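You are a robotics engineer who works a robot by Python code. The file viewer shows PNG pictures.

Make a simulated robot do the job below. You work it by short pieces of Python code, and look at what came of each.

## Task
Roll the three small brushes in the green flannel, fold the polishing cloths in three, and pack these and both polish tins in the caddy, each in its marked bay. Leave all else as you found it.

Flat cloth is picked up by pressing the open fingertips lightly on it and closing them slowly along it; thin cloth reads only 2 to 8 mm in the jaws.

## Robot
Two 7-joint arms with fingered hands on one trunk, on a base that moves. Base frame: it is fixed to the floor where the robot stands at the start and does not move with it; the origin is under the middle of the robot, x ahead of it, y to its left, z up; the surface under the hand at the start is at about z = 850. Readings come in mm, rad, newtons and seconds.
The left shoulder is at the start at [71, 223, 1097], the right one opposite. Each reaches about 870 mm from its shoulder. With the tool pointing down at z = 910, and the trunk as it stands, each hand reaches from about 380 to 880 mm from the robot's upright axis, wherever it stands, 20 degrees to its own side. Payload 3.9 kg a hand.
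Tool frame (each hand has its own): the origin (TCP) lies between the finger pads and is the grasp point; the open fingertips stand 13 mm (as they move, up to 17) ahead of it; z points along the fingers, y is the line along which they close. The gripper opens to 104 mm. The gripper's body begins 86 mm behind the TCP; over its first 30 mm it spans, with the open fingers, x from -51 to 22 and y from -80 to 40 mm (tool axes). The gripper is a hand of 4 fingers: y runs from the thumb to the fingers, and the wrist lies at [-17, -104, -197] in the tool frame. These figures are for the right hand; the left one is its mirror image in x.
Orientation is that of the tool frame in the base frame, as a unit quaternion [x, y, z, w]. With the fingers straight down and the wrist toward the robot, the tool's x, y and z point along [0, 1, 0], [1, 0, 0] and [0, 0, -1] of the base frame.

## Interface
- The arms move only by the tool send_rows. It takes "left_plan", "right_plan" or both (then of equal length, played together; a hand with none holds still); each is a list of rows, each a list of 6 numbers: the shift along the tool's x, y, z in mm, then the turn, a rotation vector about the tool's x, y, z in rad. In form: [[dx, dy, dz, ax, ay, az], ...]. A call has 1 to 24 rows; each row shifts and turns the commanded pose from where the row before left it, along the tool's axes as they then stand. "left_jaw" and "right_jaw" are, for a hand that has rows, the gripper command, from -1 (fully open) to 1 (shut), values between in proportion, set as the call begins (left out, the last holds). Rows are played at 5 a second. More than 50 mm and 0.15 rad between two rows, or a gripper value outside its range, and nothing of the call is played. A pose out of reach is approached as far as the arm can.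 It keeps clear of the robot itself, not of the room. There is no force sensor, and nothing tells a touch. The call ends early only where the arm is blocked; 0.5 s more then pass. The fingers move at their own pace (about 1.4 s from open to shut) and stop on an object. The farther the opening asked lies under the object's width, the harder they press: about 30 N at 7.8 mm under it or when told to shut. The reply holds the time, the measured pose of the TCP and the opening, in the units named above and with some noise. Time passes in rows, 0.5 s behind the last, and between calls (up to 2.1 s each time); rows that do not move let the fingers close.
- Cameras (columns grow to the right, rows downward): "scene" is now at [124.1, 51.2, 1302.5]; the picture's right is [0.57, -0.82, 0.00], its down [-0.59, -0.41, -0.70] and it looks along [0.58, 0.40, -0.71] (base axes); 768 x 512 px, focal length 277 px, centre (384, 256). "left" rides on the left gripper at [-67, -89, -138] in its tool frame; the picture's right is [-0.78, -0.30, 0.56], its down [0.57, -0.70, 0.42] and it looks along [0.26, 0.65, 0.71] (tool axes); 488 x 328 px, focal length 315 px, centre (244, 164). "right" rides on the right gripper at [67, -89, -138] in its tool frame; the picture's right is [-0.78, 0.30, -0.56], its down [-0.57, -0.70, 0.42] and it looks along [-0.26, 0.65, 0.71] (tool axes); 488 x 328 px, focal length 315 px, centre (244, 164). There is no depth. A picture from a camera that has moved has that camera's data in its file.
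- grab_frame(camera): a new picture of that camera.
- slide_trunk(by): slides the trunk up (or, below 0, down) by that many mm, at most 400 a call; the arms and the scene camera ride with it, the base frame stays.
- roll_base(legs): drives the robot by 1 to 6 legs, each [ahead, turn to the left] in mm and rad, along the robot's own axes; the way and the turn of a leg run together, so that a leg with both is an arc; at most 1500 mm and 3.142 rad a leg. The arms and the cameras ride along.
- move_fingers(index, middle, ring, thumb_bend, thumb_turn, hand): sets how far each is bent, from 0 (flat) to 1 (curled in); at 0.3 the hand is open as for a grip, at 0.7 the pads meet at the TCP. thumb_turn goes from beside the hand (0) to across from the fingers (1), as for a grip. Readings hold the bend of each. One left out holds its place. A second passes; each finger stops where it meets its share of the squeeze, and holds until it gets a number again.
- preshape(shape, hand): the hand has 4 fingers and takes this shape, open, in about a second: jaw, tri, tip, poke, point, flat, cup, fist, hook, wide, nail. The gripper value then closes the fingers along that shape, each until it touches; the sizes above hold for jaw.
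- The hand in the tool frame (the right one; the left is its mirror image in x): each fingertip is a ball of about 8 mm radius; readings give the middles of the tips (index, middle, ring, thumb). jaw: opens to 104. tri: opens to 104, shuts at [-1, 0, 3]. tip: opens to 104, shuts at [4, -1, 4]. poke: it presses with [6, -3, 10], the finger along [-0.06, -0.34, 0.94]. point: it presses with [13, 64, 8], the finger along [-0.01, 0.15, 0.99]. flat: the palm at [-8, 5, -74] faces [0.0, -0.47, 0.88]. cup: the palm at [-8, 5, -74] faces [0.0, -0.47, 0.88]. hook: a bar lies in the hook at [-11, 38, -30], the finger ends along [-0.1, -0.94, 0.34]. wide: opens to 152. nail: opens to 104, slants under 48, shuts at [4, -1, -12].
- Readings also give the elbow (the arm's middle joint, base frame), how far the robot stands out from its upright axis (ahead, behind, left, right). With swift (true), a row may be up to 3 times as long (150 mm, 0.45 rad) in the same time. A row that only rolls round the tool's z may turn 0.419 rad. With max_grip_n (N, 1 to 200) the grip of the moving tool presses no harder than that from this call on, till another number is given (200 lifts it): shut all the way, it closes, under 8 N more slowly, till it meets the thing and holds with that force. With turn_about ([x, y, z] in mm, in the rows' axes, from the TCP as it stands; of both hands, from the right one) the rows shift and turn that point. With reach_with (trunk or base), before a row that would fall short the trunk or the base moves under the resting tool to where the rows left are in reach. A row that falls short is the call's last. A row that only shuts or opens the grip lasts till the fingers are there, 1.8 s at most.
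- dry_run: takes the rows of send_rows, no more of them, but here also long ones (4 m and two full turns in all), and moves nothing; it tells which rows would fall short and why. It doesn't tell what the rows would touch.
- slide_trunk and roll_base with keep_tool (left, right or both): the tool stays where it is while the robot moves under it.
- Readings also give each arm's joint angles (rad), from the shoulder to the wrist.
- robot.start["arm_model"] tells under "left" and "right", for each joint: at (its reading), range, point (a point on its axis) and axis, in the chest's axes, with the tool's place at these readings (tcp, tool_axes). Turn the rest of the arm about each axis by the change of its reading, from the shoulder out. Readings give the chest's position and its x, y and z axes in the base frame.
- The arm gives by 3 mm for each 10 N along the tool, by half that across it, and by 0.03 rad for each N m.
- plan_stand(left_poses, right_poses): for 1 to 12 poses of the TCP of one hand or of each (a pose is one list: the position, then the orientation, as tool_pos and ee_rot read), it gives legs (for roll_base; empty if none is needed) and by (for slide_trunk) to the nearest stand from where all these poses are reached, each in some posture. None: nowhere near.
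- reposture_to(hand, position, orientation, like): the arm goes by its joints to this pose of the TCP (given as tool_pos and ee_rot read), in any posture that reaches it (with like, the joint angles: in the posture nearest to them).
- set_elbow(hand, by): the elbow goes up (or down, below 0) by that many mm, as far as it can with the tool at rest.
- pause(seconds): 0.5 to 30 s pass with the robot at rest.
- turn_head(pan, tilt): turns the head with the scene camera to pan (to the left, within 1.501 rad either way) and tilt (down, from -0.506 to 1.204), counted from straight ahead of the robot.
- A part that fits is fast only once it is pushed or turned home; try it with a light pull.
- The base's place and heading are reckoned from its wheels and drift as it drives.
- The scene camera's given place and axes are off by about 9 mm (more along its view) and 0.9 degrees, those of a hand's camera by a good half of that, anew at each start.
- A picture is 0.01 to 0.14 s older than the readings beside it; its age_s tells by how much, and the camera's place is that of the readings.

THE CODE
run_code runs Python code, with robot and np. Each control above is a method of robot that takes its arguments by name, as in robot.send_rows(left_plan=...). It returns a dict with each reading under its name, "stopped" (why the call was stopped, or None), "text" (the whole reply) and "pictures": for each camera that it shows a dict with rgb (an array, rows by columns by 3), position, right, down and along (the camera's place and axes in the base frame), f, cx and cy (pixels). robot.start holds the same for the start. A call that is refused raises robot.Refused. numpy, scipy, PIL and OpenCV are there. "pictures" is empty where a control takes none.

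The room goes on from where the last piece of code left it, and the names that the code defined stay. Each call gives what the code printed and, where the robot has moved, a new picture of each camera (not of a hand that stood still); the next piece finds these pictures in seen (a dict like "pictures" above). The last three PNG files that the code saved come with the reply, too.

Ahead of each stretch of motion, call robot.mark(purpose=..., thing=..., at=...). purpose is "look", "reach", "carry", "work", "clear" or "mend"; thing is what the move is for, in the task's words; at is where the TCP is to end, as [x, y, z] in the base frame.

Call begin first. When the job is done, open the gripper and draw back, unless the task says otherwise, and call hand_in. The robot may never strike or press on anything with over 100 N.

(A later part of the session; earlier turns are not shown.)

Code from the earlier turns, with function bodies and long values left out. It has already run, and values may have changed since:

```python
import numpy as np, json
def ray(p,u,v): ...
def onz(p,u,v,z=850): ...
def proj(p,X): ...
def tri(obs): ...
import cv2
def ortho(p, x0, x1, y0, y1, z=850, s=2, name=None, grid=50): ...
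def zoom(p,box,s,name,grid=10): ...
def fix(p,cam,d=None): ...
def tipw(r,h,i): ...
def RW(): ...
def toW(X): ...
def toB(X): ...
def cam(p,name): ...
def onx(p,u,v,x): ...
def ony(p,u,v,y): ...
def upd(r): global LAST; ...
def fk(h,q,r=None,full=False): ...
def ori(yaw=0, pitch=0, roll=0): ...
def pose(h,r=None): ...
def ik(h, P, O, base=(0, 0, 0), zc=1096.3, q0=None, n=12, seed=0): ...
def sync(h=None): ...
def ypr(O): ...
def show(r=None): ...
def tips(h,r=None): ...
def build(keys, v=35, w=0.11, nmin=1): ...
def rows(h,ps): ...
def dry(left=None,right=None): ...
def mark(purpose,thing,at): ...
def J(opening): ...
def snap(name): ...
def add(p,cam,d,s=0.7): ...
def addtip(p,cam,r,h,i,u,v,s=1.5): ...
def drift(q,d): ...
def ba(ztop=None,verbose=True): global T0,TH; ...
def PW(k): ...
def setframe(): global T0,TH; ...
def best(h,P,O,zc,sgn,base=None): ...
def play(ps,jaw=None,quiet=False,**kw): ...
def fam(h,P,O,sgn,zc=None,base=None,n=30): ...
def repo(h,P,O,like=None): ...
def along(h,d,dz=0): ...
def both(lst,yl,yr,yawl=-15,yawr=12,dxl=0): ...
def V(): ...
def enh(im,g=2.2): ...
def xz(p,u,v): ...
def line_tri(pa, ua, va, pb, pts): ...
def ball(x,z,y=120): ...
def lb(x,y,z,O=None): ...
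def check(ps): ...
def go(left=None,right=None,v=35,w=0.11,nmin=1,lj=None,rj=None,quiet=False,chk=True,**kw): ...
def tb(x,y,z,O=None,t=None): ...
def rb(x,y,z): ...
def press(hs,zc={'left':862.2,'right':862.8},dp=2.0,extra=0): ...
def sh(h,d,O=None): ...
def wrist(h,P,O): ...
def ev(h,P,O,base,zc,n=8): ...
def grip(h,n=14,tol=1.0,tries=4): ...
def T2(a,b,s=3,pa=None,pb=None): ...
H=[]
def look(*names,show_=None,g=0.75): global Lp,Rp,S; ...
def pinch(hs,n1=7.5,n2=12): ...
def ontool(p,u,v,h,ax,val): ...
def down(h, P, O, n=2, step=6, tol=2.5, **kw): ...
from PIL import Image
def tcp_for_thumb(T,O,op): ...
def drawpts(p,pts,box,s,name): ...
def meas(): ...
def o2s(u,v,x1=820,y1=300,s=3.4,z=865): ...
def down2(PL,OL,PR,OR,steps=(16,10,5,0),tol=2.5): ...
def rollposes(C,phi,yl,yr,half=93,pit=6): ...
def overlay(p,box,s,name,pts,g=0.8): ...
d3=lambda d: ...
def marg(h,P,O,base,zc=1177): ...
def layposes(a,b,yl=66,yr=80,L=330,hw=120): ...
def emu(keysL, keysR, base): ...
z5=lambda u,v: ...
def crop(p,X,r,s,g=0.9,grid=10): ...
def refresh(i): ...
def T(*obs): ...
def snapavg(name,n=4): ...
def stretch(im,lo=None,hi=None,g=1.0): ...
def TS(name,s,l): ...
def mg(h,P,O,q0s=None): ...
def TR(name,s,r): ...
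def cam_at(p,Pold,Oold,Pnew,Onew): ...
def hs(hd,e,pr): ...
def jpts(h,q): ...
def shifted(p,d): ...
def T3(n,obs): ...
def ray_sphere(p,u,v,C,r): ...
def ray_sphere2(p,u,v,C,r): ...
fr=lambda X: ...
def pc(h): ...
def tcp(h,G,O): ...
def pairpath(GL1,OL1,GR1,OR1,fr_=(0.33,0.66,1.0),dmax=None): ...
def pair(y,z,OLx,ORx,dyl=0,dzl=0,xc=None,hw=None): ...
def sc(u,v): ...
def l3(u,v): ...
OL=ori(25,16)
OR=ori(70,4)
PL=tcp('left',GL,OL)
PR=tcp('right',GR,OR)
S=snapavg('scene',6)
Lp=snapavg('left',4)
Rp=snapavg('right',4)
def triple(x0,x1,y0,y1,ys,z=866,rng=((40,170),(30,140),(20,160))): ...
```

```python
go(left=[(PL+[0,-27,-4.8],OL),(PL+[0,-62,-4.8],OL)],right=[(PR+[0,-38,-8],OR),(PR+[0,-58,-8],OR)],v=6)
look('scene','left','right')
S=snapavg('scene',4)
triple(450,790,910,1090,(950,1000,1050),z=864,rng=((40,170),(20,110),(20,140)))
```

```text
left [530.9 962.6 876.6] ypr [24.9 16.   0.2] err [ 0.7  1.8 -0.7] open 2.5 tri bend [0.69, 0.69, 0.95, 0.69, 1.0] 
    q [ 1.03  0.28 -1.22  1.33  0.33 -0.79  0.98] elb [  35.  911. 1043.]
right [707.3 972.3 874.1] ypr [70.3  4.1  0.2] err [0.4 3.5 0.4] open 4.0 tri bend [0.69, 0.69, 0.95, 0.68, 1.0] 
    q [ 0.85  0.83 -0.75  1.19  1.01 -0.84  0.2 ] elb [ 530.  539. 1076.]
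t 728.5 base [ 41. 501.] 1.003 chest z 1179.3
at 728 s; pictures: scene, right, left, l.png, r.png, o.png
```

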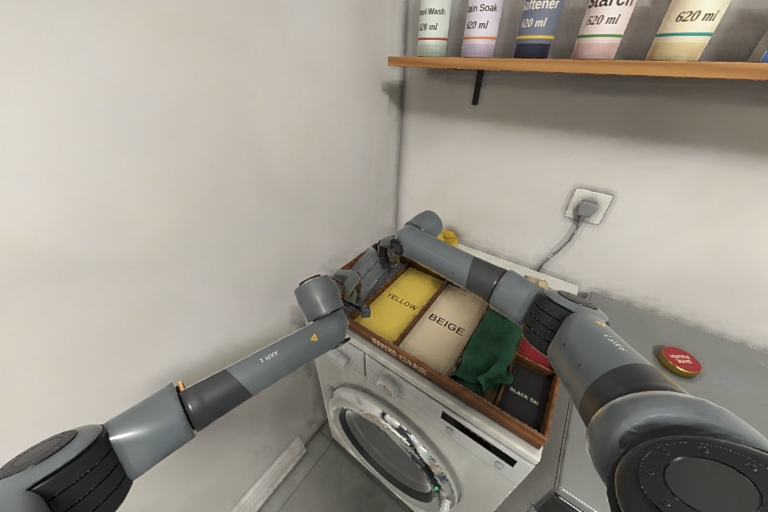

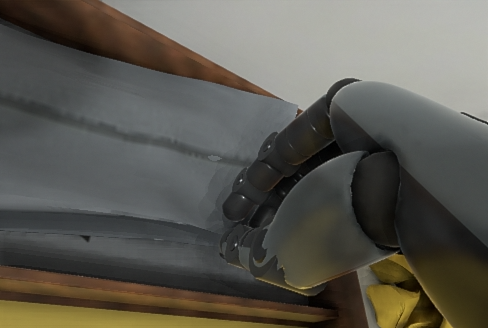

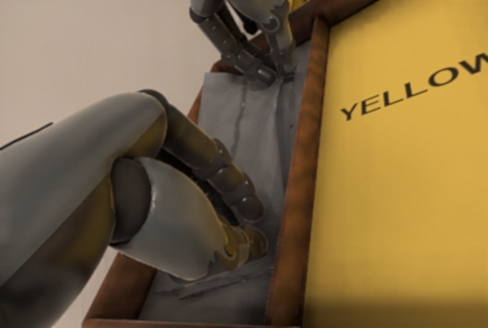

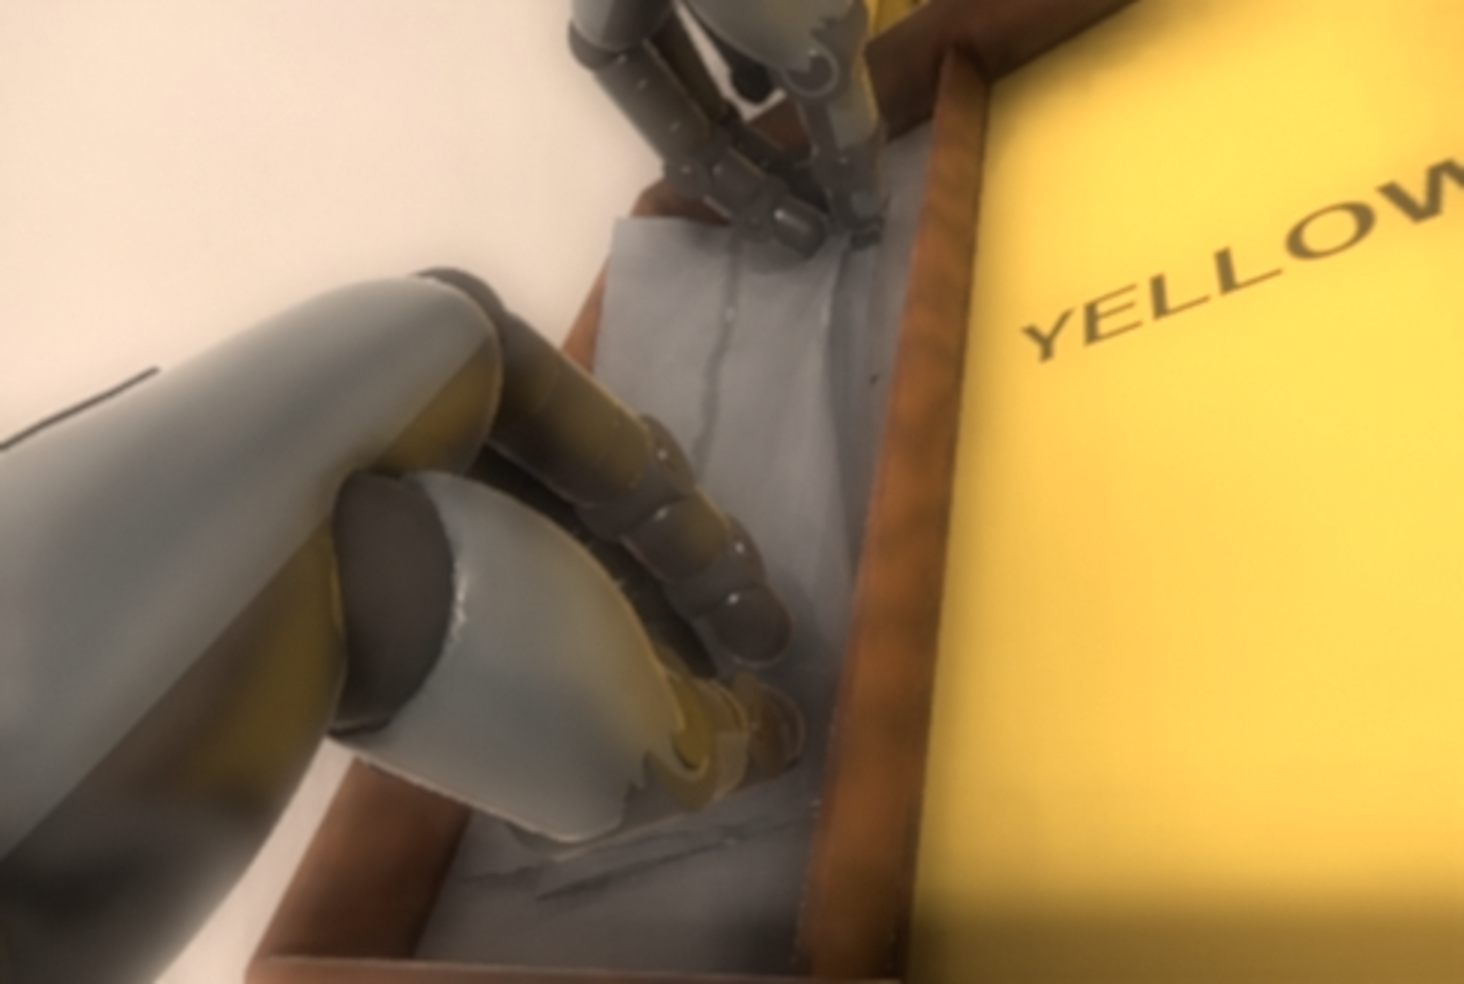

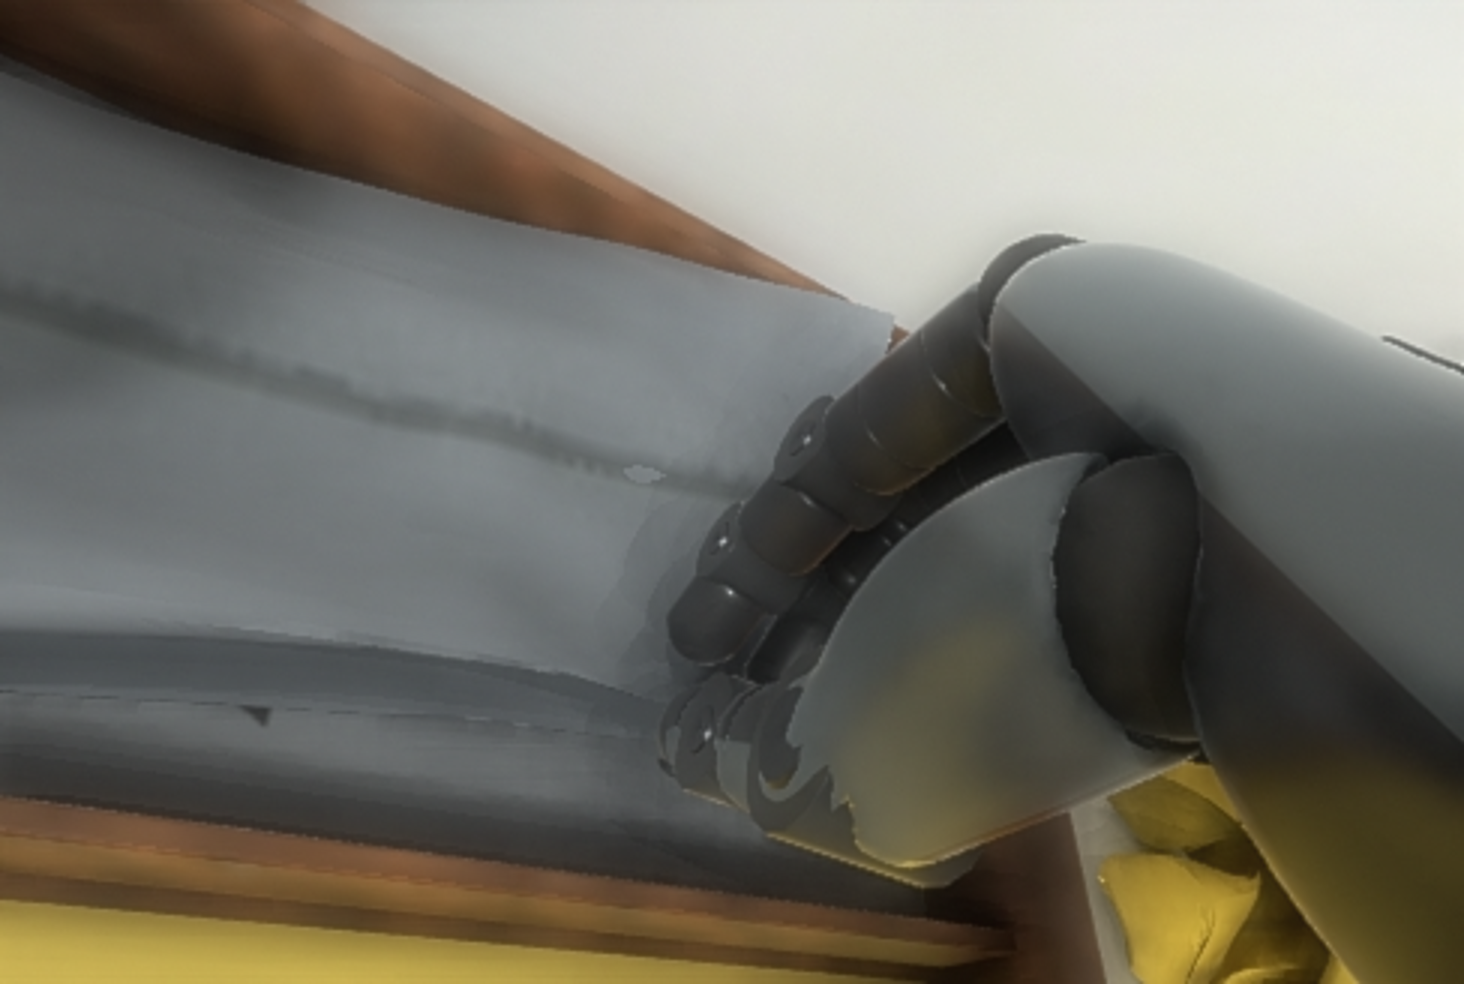

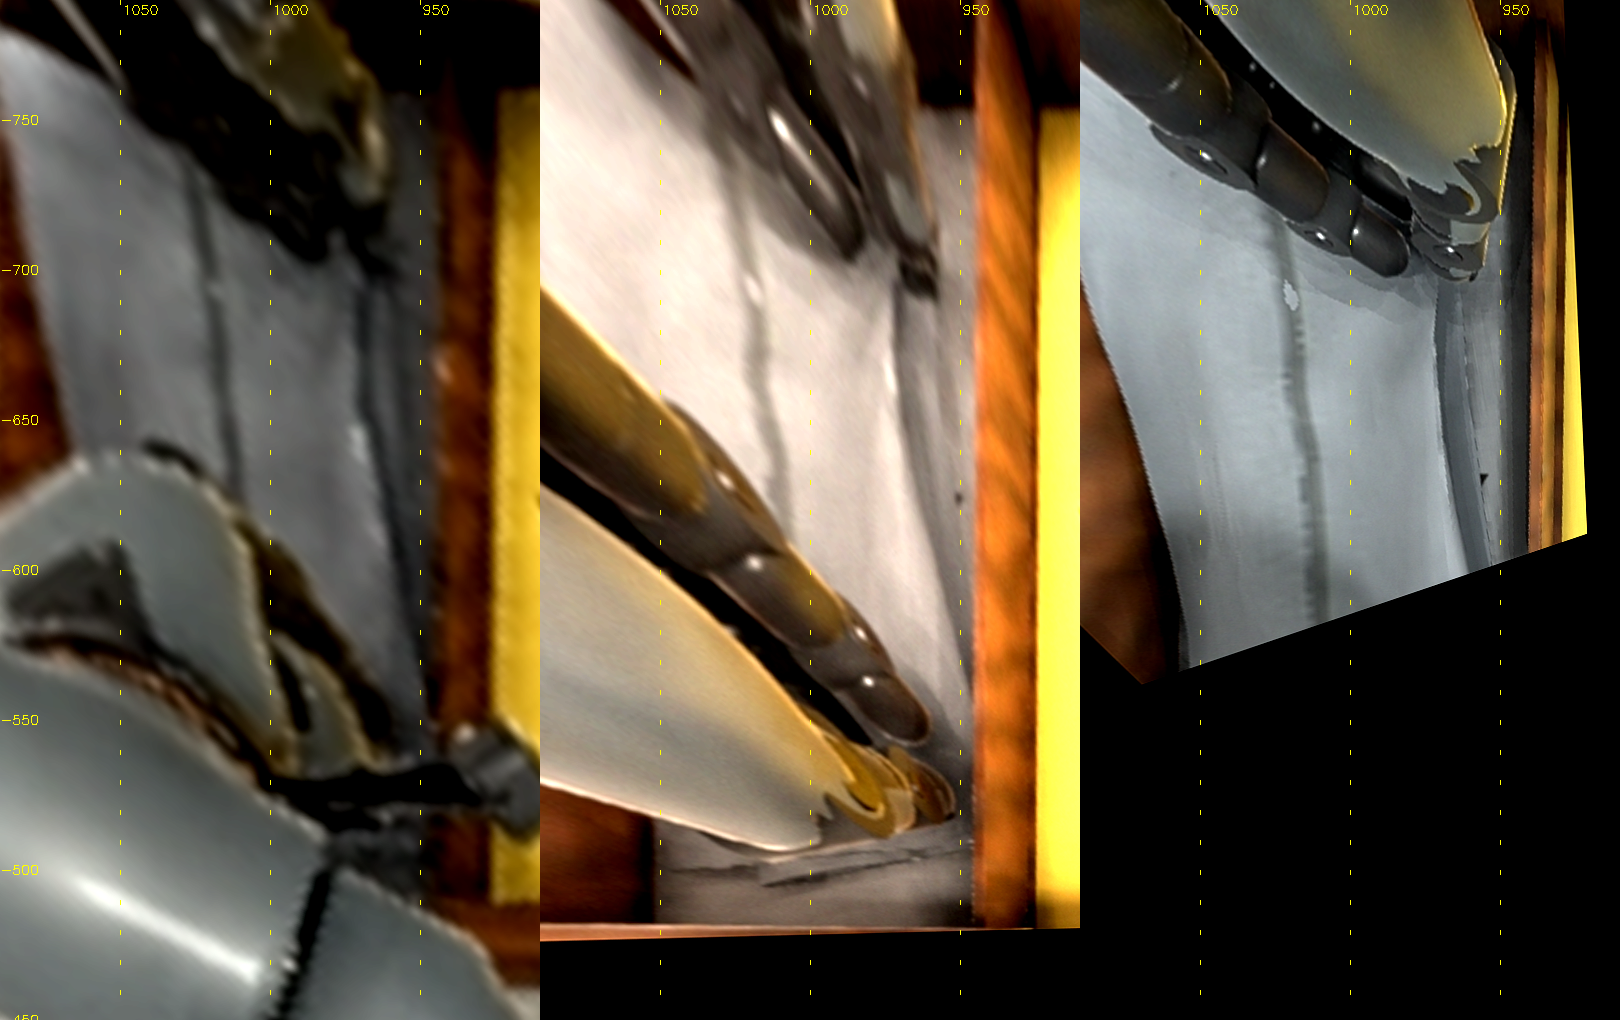

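```python
LU=(PL+[-55,-50,95],ori(25,26))
go(left=[(PL+[-2,-62,22],OL),(PL+[-30,-56,65],ori(25,22)),LU],right=[(PR+[0,-56,10],OR),(PR+[4,-8,12],OR),(PR+[6,-4,-3],OR)],v=14,w=0.06)
go(right=[(PR+[6,-4,-11.5],OR)],v=5)
go(right=[(PR+[6,-24,-11.5],OR)],v=6)
look('scene','left','right')
S=snapavg('scene',4)
triple(450,790,910,1090,(950,1000,1050),z=864,rng=((40,170),(20,130),(20,140)))
```

```text
left [475.2 974.6 976.7] ypr [25.  26.   0.2] err [ 0.   1.8 -0.4] open 2.5 tri bend [0.69, 0.69, 0.95, 0.69, 1.0] 
    q [ 0.96  0.54 -1.1   1.75  0.22 -0.88  1.02] elb [ -40.  942. 1048.]
right [ 712.4 1024.7  879.5] ypr [70.3  4.1  0.2] err [-0.5  1.9  0.8] open 4.0 tri bend [0.69, 0.69, 0.95, 0.68, 1.0] 
    q [ 1.05  0.63 -0.79  0.81  1.08 -0.81  0.05] elb [ 501.  611. 1096.]
t 731.0 base [ 41. 501.] 1.003 chest z 1178.8
left [475.1 974.9 976.4] ypr [25.  25.9  0.3] err [-0.   2.2 -0.7] open 2.5 tri bend [0.69, 0.69, 0.95, 0.69, 1.0] 
    q [ 0.96  0.54 -1.1   1.75  0.23 -0.88  1.02] elb [ -40.  942. 1048.]
right [ 712.5 1025.2  870.6] ypr [70.2  4.1  0.2] err [-0.4  2.4  0.4] open 4.0 tri bend [0.7, 0.69, 0.95, 0.68, 1.0] 
    q [ 1.05  0.62 -0.79  0.79  1.08 -0.8   0.04] elb [ 500.  615. 1091.]
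t 731.9 base [ 41. 501.] 1.003 chest z 1178.8
left [475.2 974.8 976.4] ypr [25.  25.9  0.3] err [ 0.   2.  -0.7] open 2.5 tri bend [0.69, 0.69, 0.95, 0.69, 1.0] 
    q [ 0.96  0.54 -1.1   1.75  0.23 -0.88  1.02] elb [ -40.  942. 1048.]
right [ 713.  1005.   870.3] ypr [70.2  4.1  0.2] err [0.1 2.2 0.1] open 4.8 tri bend [0.7, 0.69, 0.95, 0.68, 1.0] 
    q [ 0.97  0.7  -0.77  0.94  1.04 -0.82  0.1 ] elb [ 514.  584. 1082.]
t 733.4 base [ 41. 501.] 1.003 chest z 1178.8
at 733 s; pictures: scene, right, left, l.png, r.png, o.png
```

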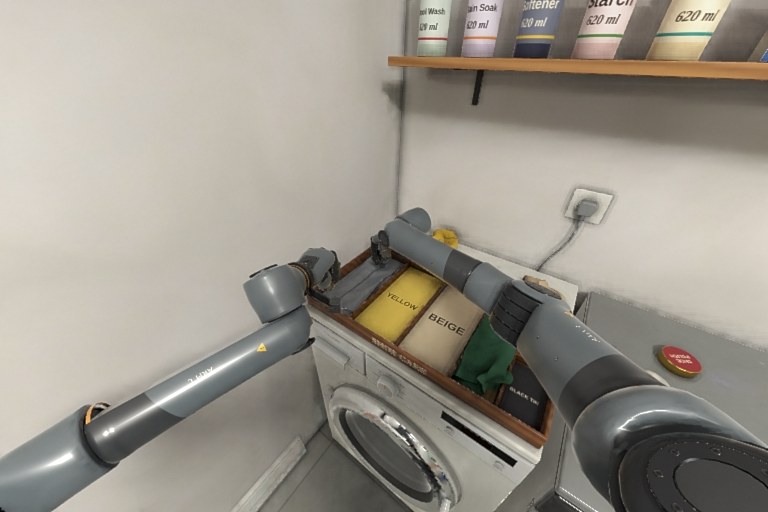

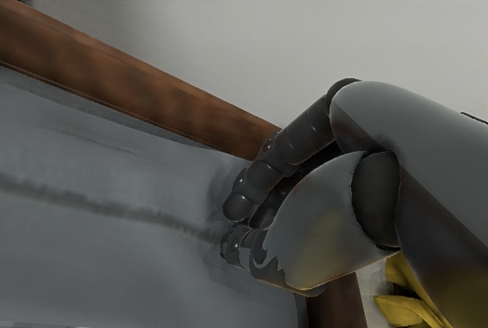

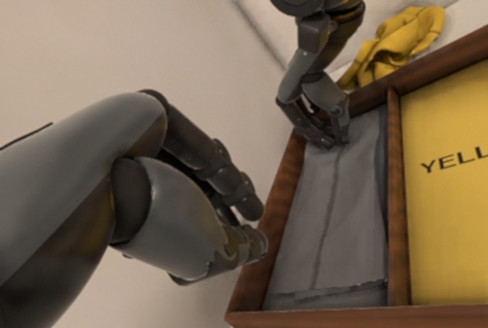

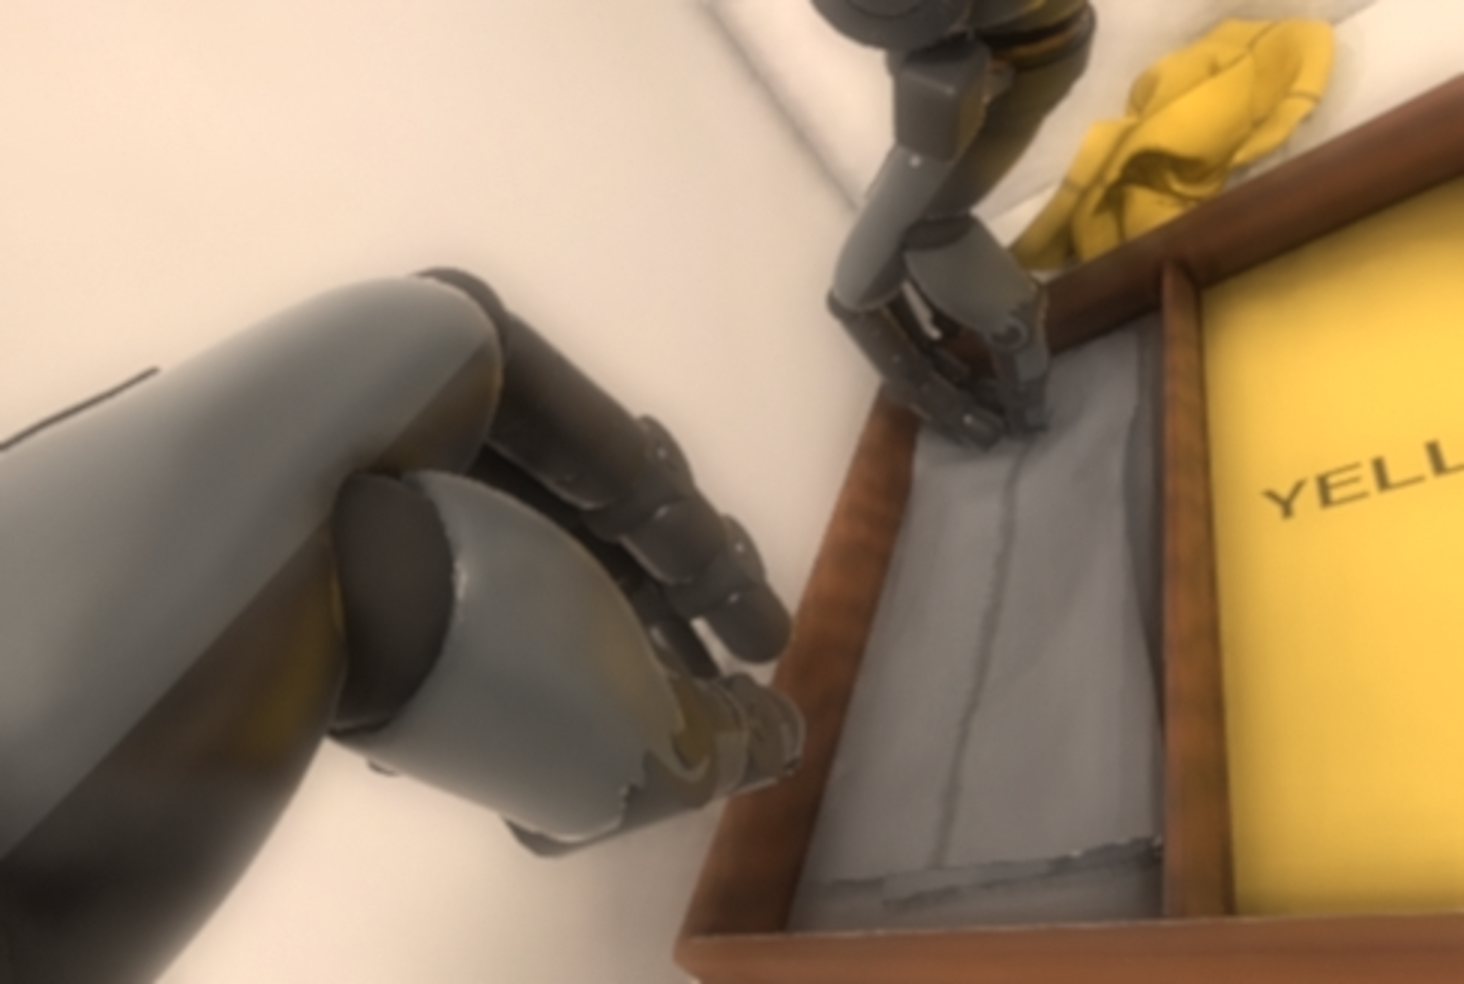

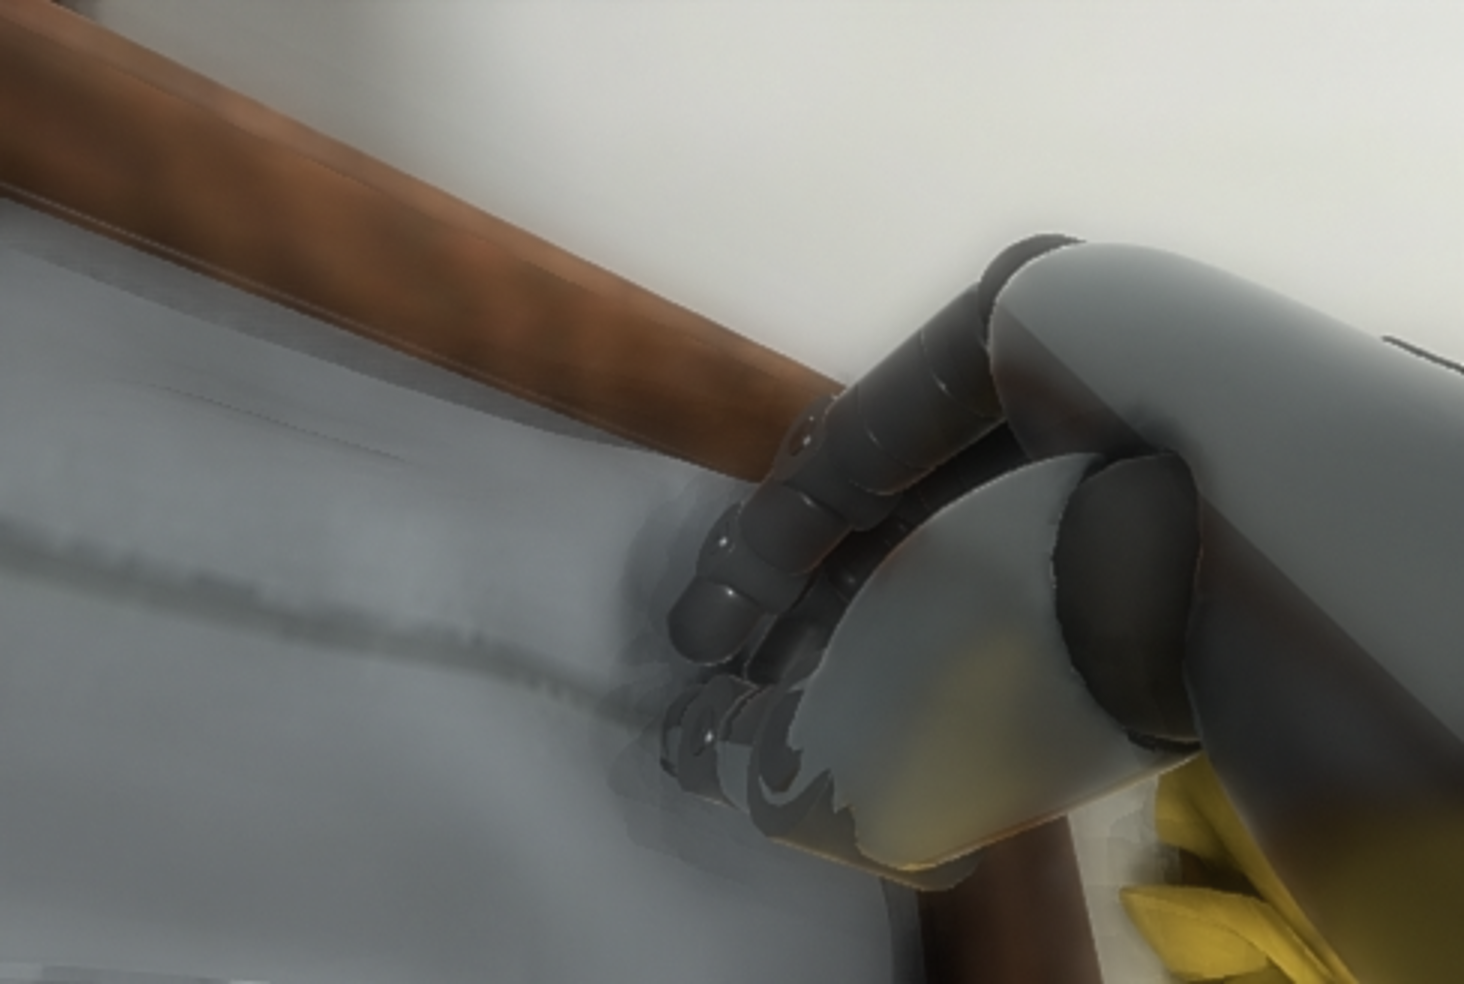

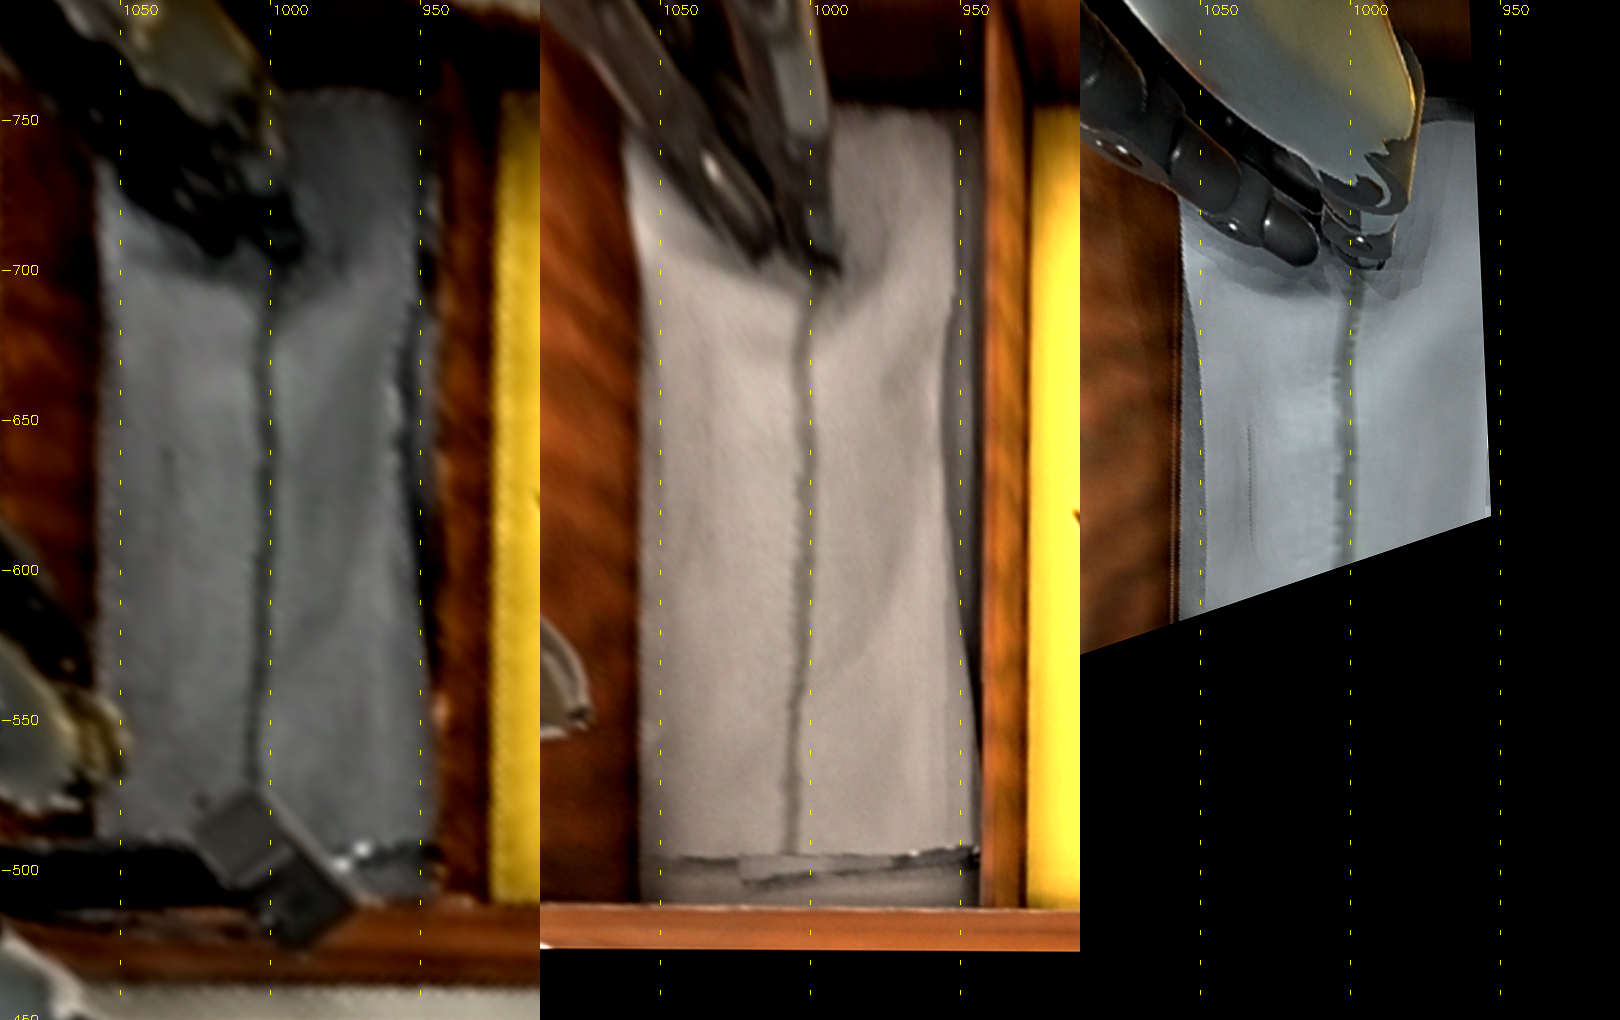

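```python
mark('reach','yellow polishing cloth',(848,1010,885))
OR2=ori(55,12)
dry(right=[(PR+[6,-24,30],OR),((790,975,975),OR2)])
go(right=[(PR+[6,-24,12],OR),(PR+[22,-30,55],OR),((790,975,975),OR2)],v=22,w=0.08,rj=J(45))
look('scene','left','right')
S=snapavg('scene',4)
Image.fromarray(crop(S,(780,970,880),80,7,g=0.7,grid=20)).save('s.png')
```

```text
every row is in reach
left [475.3 974.8 976.3] ypr [25.  25.9  0.3] err [ 0.1  2.  -0.8] open 2.5 tri bend [0.69, 0.69, 0.95, 0.69, 1.0] 
    q [ 0.96  0.54 -1.1   1.75  0.22 -0.87  1.02] elb [ -37.  939. 1052.]
right [790.8 977.3 976.4] ypr [55.2 12.   0.1] err [0.8 2.3 1.4] open 44.5 tri bend [0.53, 0.53, 0.95, 0.53, 1.0] 
    q [ 0.99  0.86 -0.71  1.06  0.88 -0.85  0.4 ] elb [ 538.  551. 1110.]
t 735.5 base [ 41. 501.] 1.003 chest z 1177.4
at 736 s; pictures: scene, right, l.png, r.png, s.png
```

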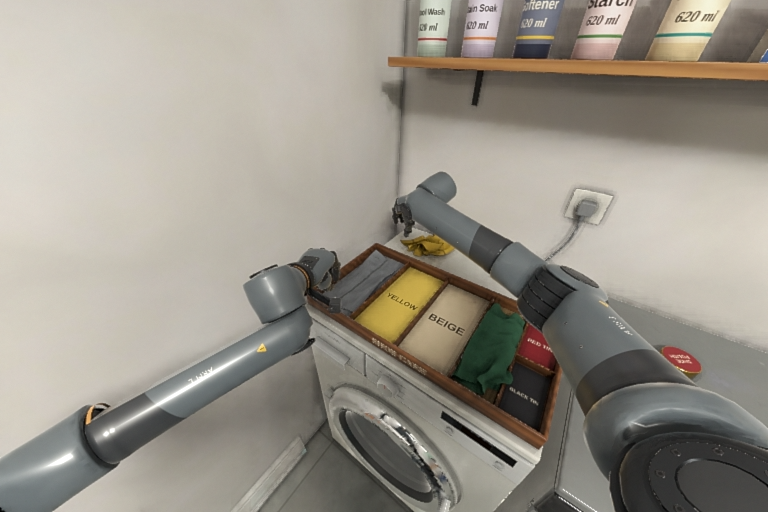

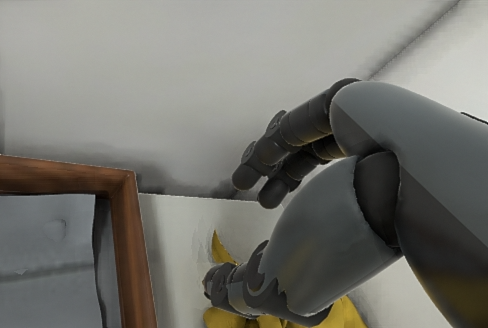

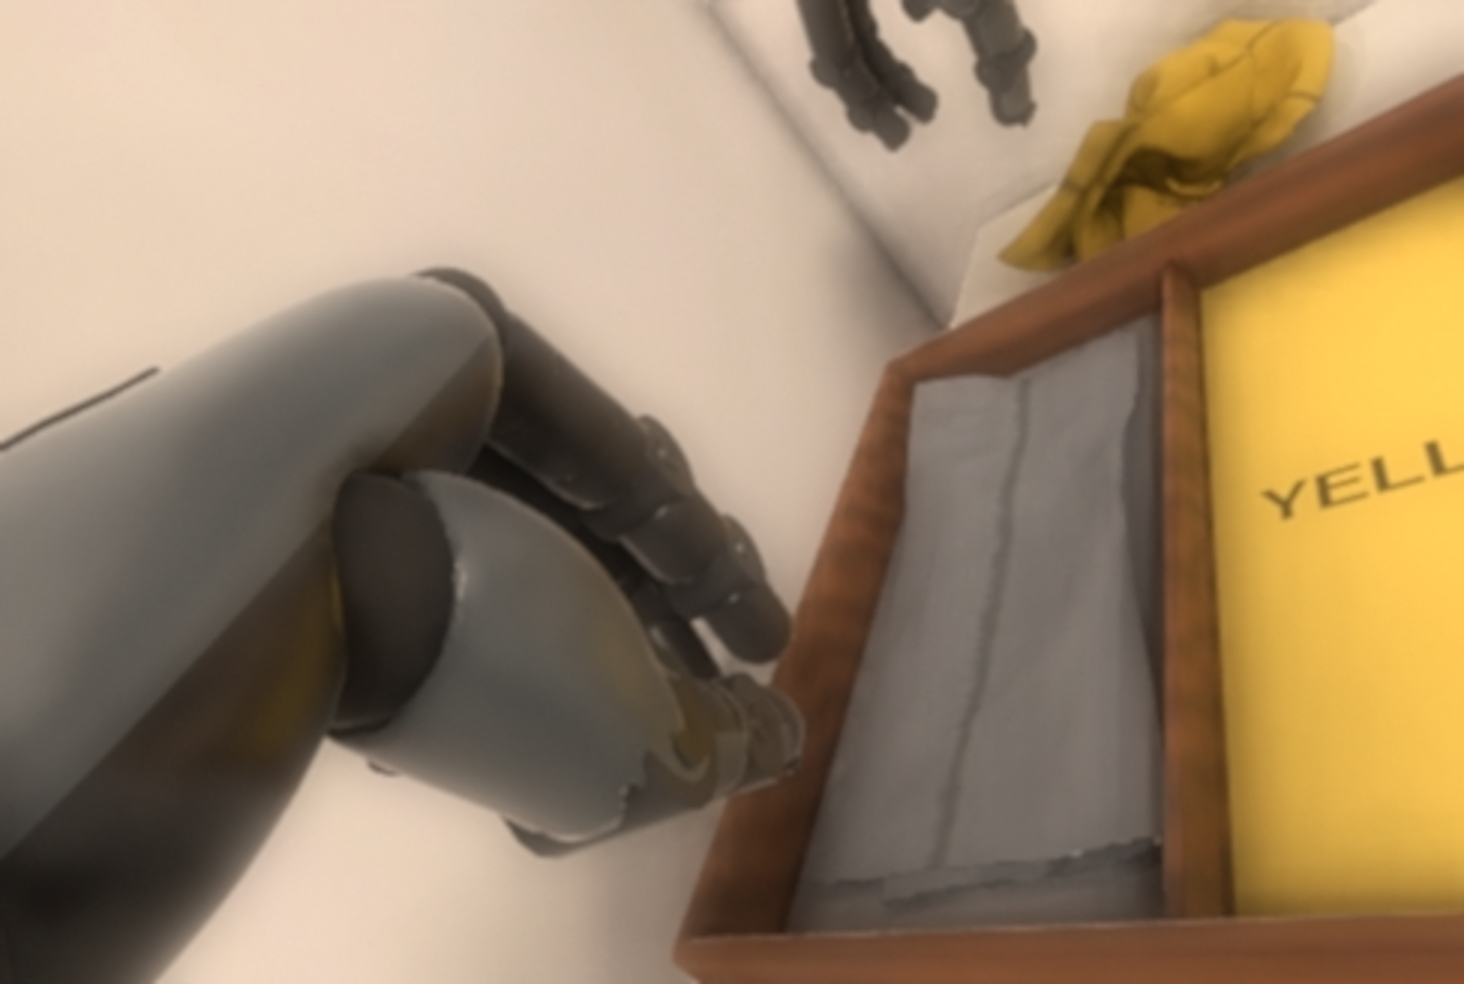

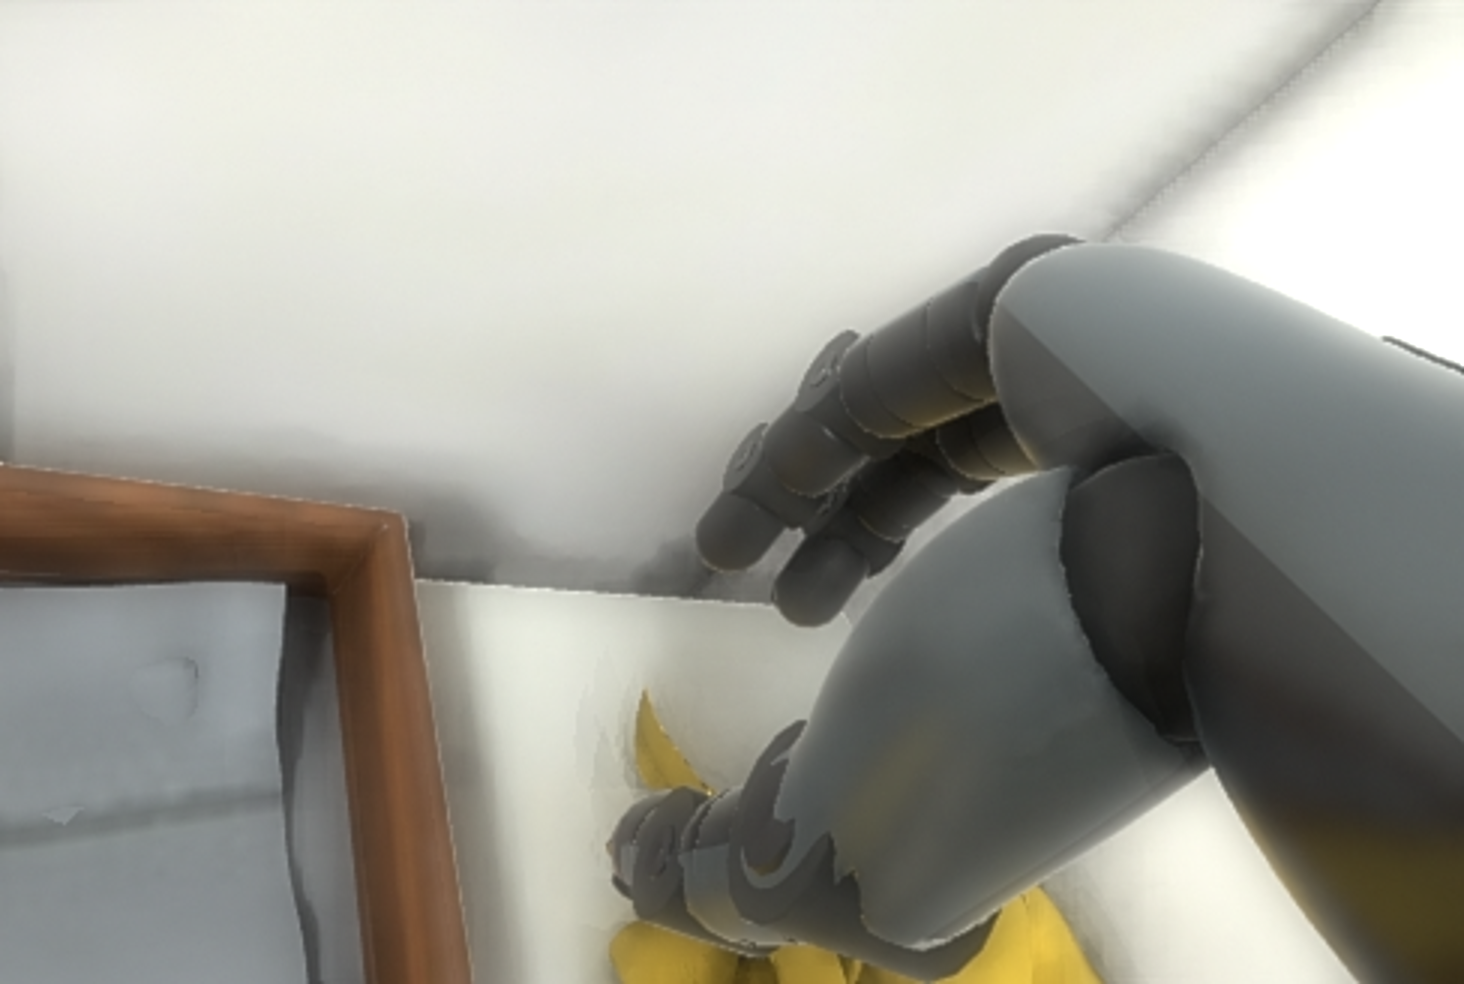

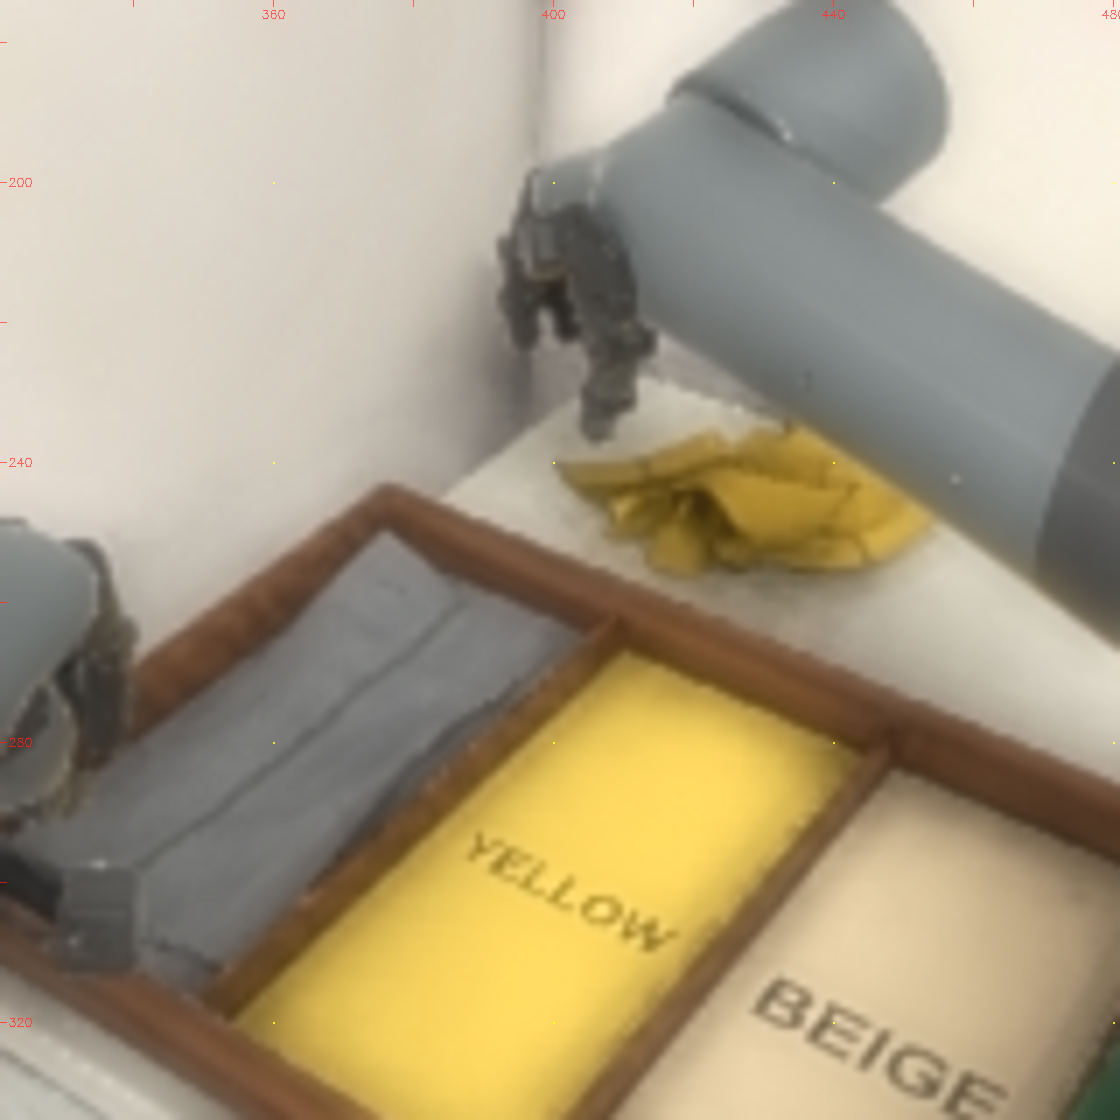

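```python
S=snapavg('scene',6); Lp=snapavg('left',4); Rp=snapavg('right',4)
def sc(u,v): return (321+u/7,174+v/7)
for nm,s_,l_,r_ in [('gray far corner',(387,530),(915,382),(286,584)),('yc',(555,465),(998,257),(645,690))]:
    P,e=tri([(S,*sc(*s_)),(Lp,*l3(*l_)),(Rp,*l3(*r_))]); print(nm,P.round(1),np.round(e,1).tolist())
yc=P
cands=[]
for i,p in enumerate(H):
    if p.get('cam') in('left','right'):
        D=yc-p['position']
        if D@p['along']>50:
            u,v=proj(p,yc)
            if 15<u<473 and 15<v<310 and np.linalg.norm(D)<430: cands.append((i,p['cam'],int(u),int(v),int(np.linalg.norm(D))))
print(len(H),cands)
```

```text
gray far corner [ 744.6 1046.8  888.5] [[-0.4, 0.1], [0.7, -0.6], [0.5, -0.5]]
yc [ 844.9 1017.8  885. ] [[-0.5, -0.1], [0.5, -0.1], [0.9, 0.8]]
365 [(301, 'right', 281, 294, 343), (304, 'right', 281, 294, 343), (308, 'right', 299, 248, 337), (311, 'right', 299, 248, 337), (314, 'right', 299, 248, 337), (317, 'right', 355, 281, 282), (323, 'right', 377, 292, 268), (327, 'right', 342, 300, 284), (331, 'right', 342, 300, 284), (334, 'right', 342, 300, 284), (337, 'right', 405, 280, 271), (341, 'right', 401, 256, 274), (345, 'right', 397, 230, 277), (349, 'right', 397, 230, 277), (352, 'right', 389, 206, 286), (356, 'right', 401, 241, 268), (360, 'right', 215, 230, 285), (364, 'right', 215, 230, 285)]
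at 736 s; pictures: none, as the robot has not moved
```

```python
tiles=[]
for i in (308,317,345,352,356,364):
    p=H[i]; u,v=proj(p,yc); u=int(u);v=int(v)
    tiles.append(enh(zoom(p,(u-35,v-15,u+55,v+105),5,None,grid=10),0.8))
Image.fromarray(np.vstack([np.hstack(tiles[:3]),np.hstack(tiles[3:])])).save('a.png')
u,v=proj(Lp,yc); u=int(u);v=int(v)
a=enh(zoom(Lp,(u-10,v-85,u+120,v+15),8,None),0.8)
u,v=proj(S,yc); u=int(u);v=int(v)
b=enh(zoom(S,(u-5,v-12,u+60,v+22),16,None,grid=5),0.8)
Image.fromarray(np.vstack([a,b])).save('b.png')
```

```text
at 736 s; pictures: a.png, b.png
```

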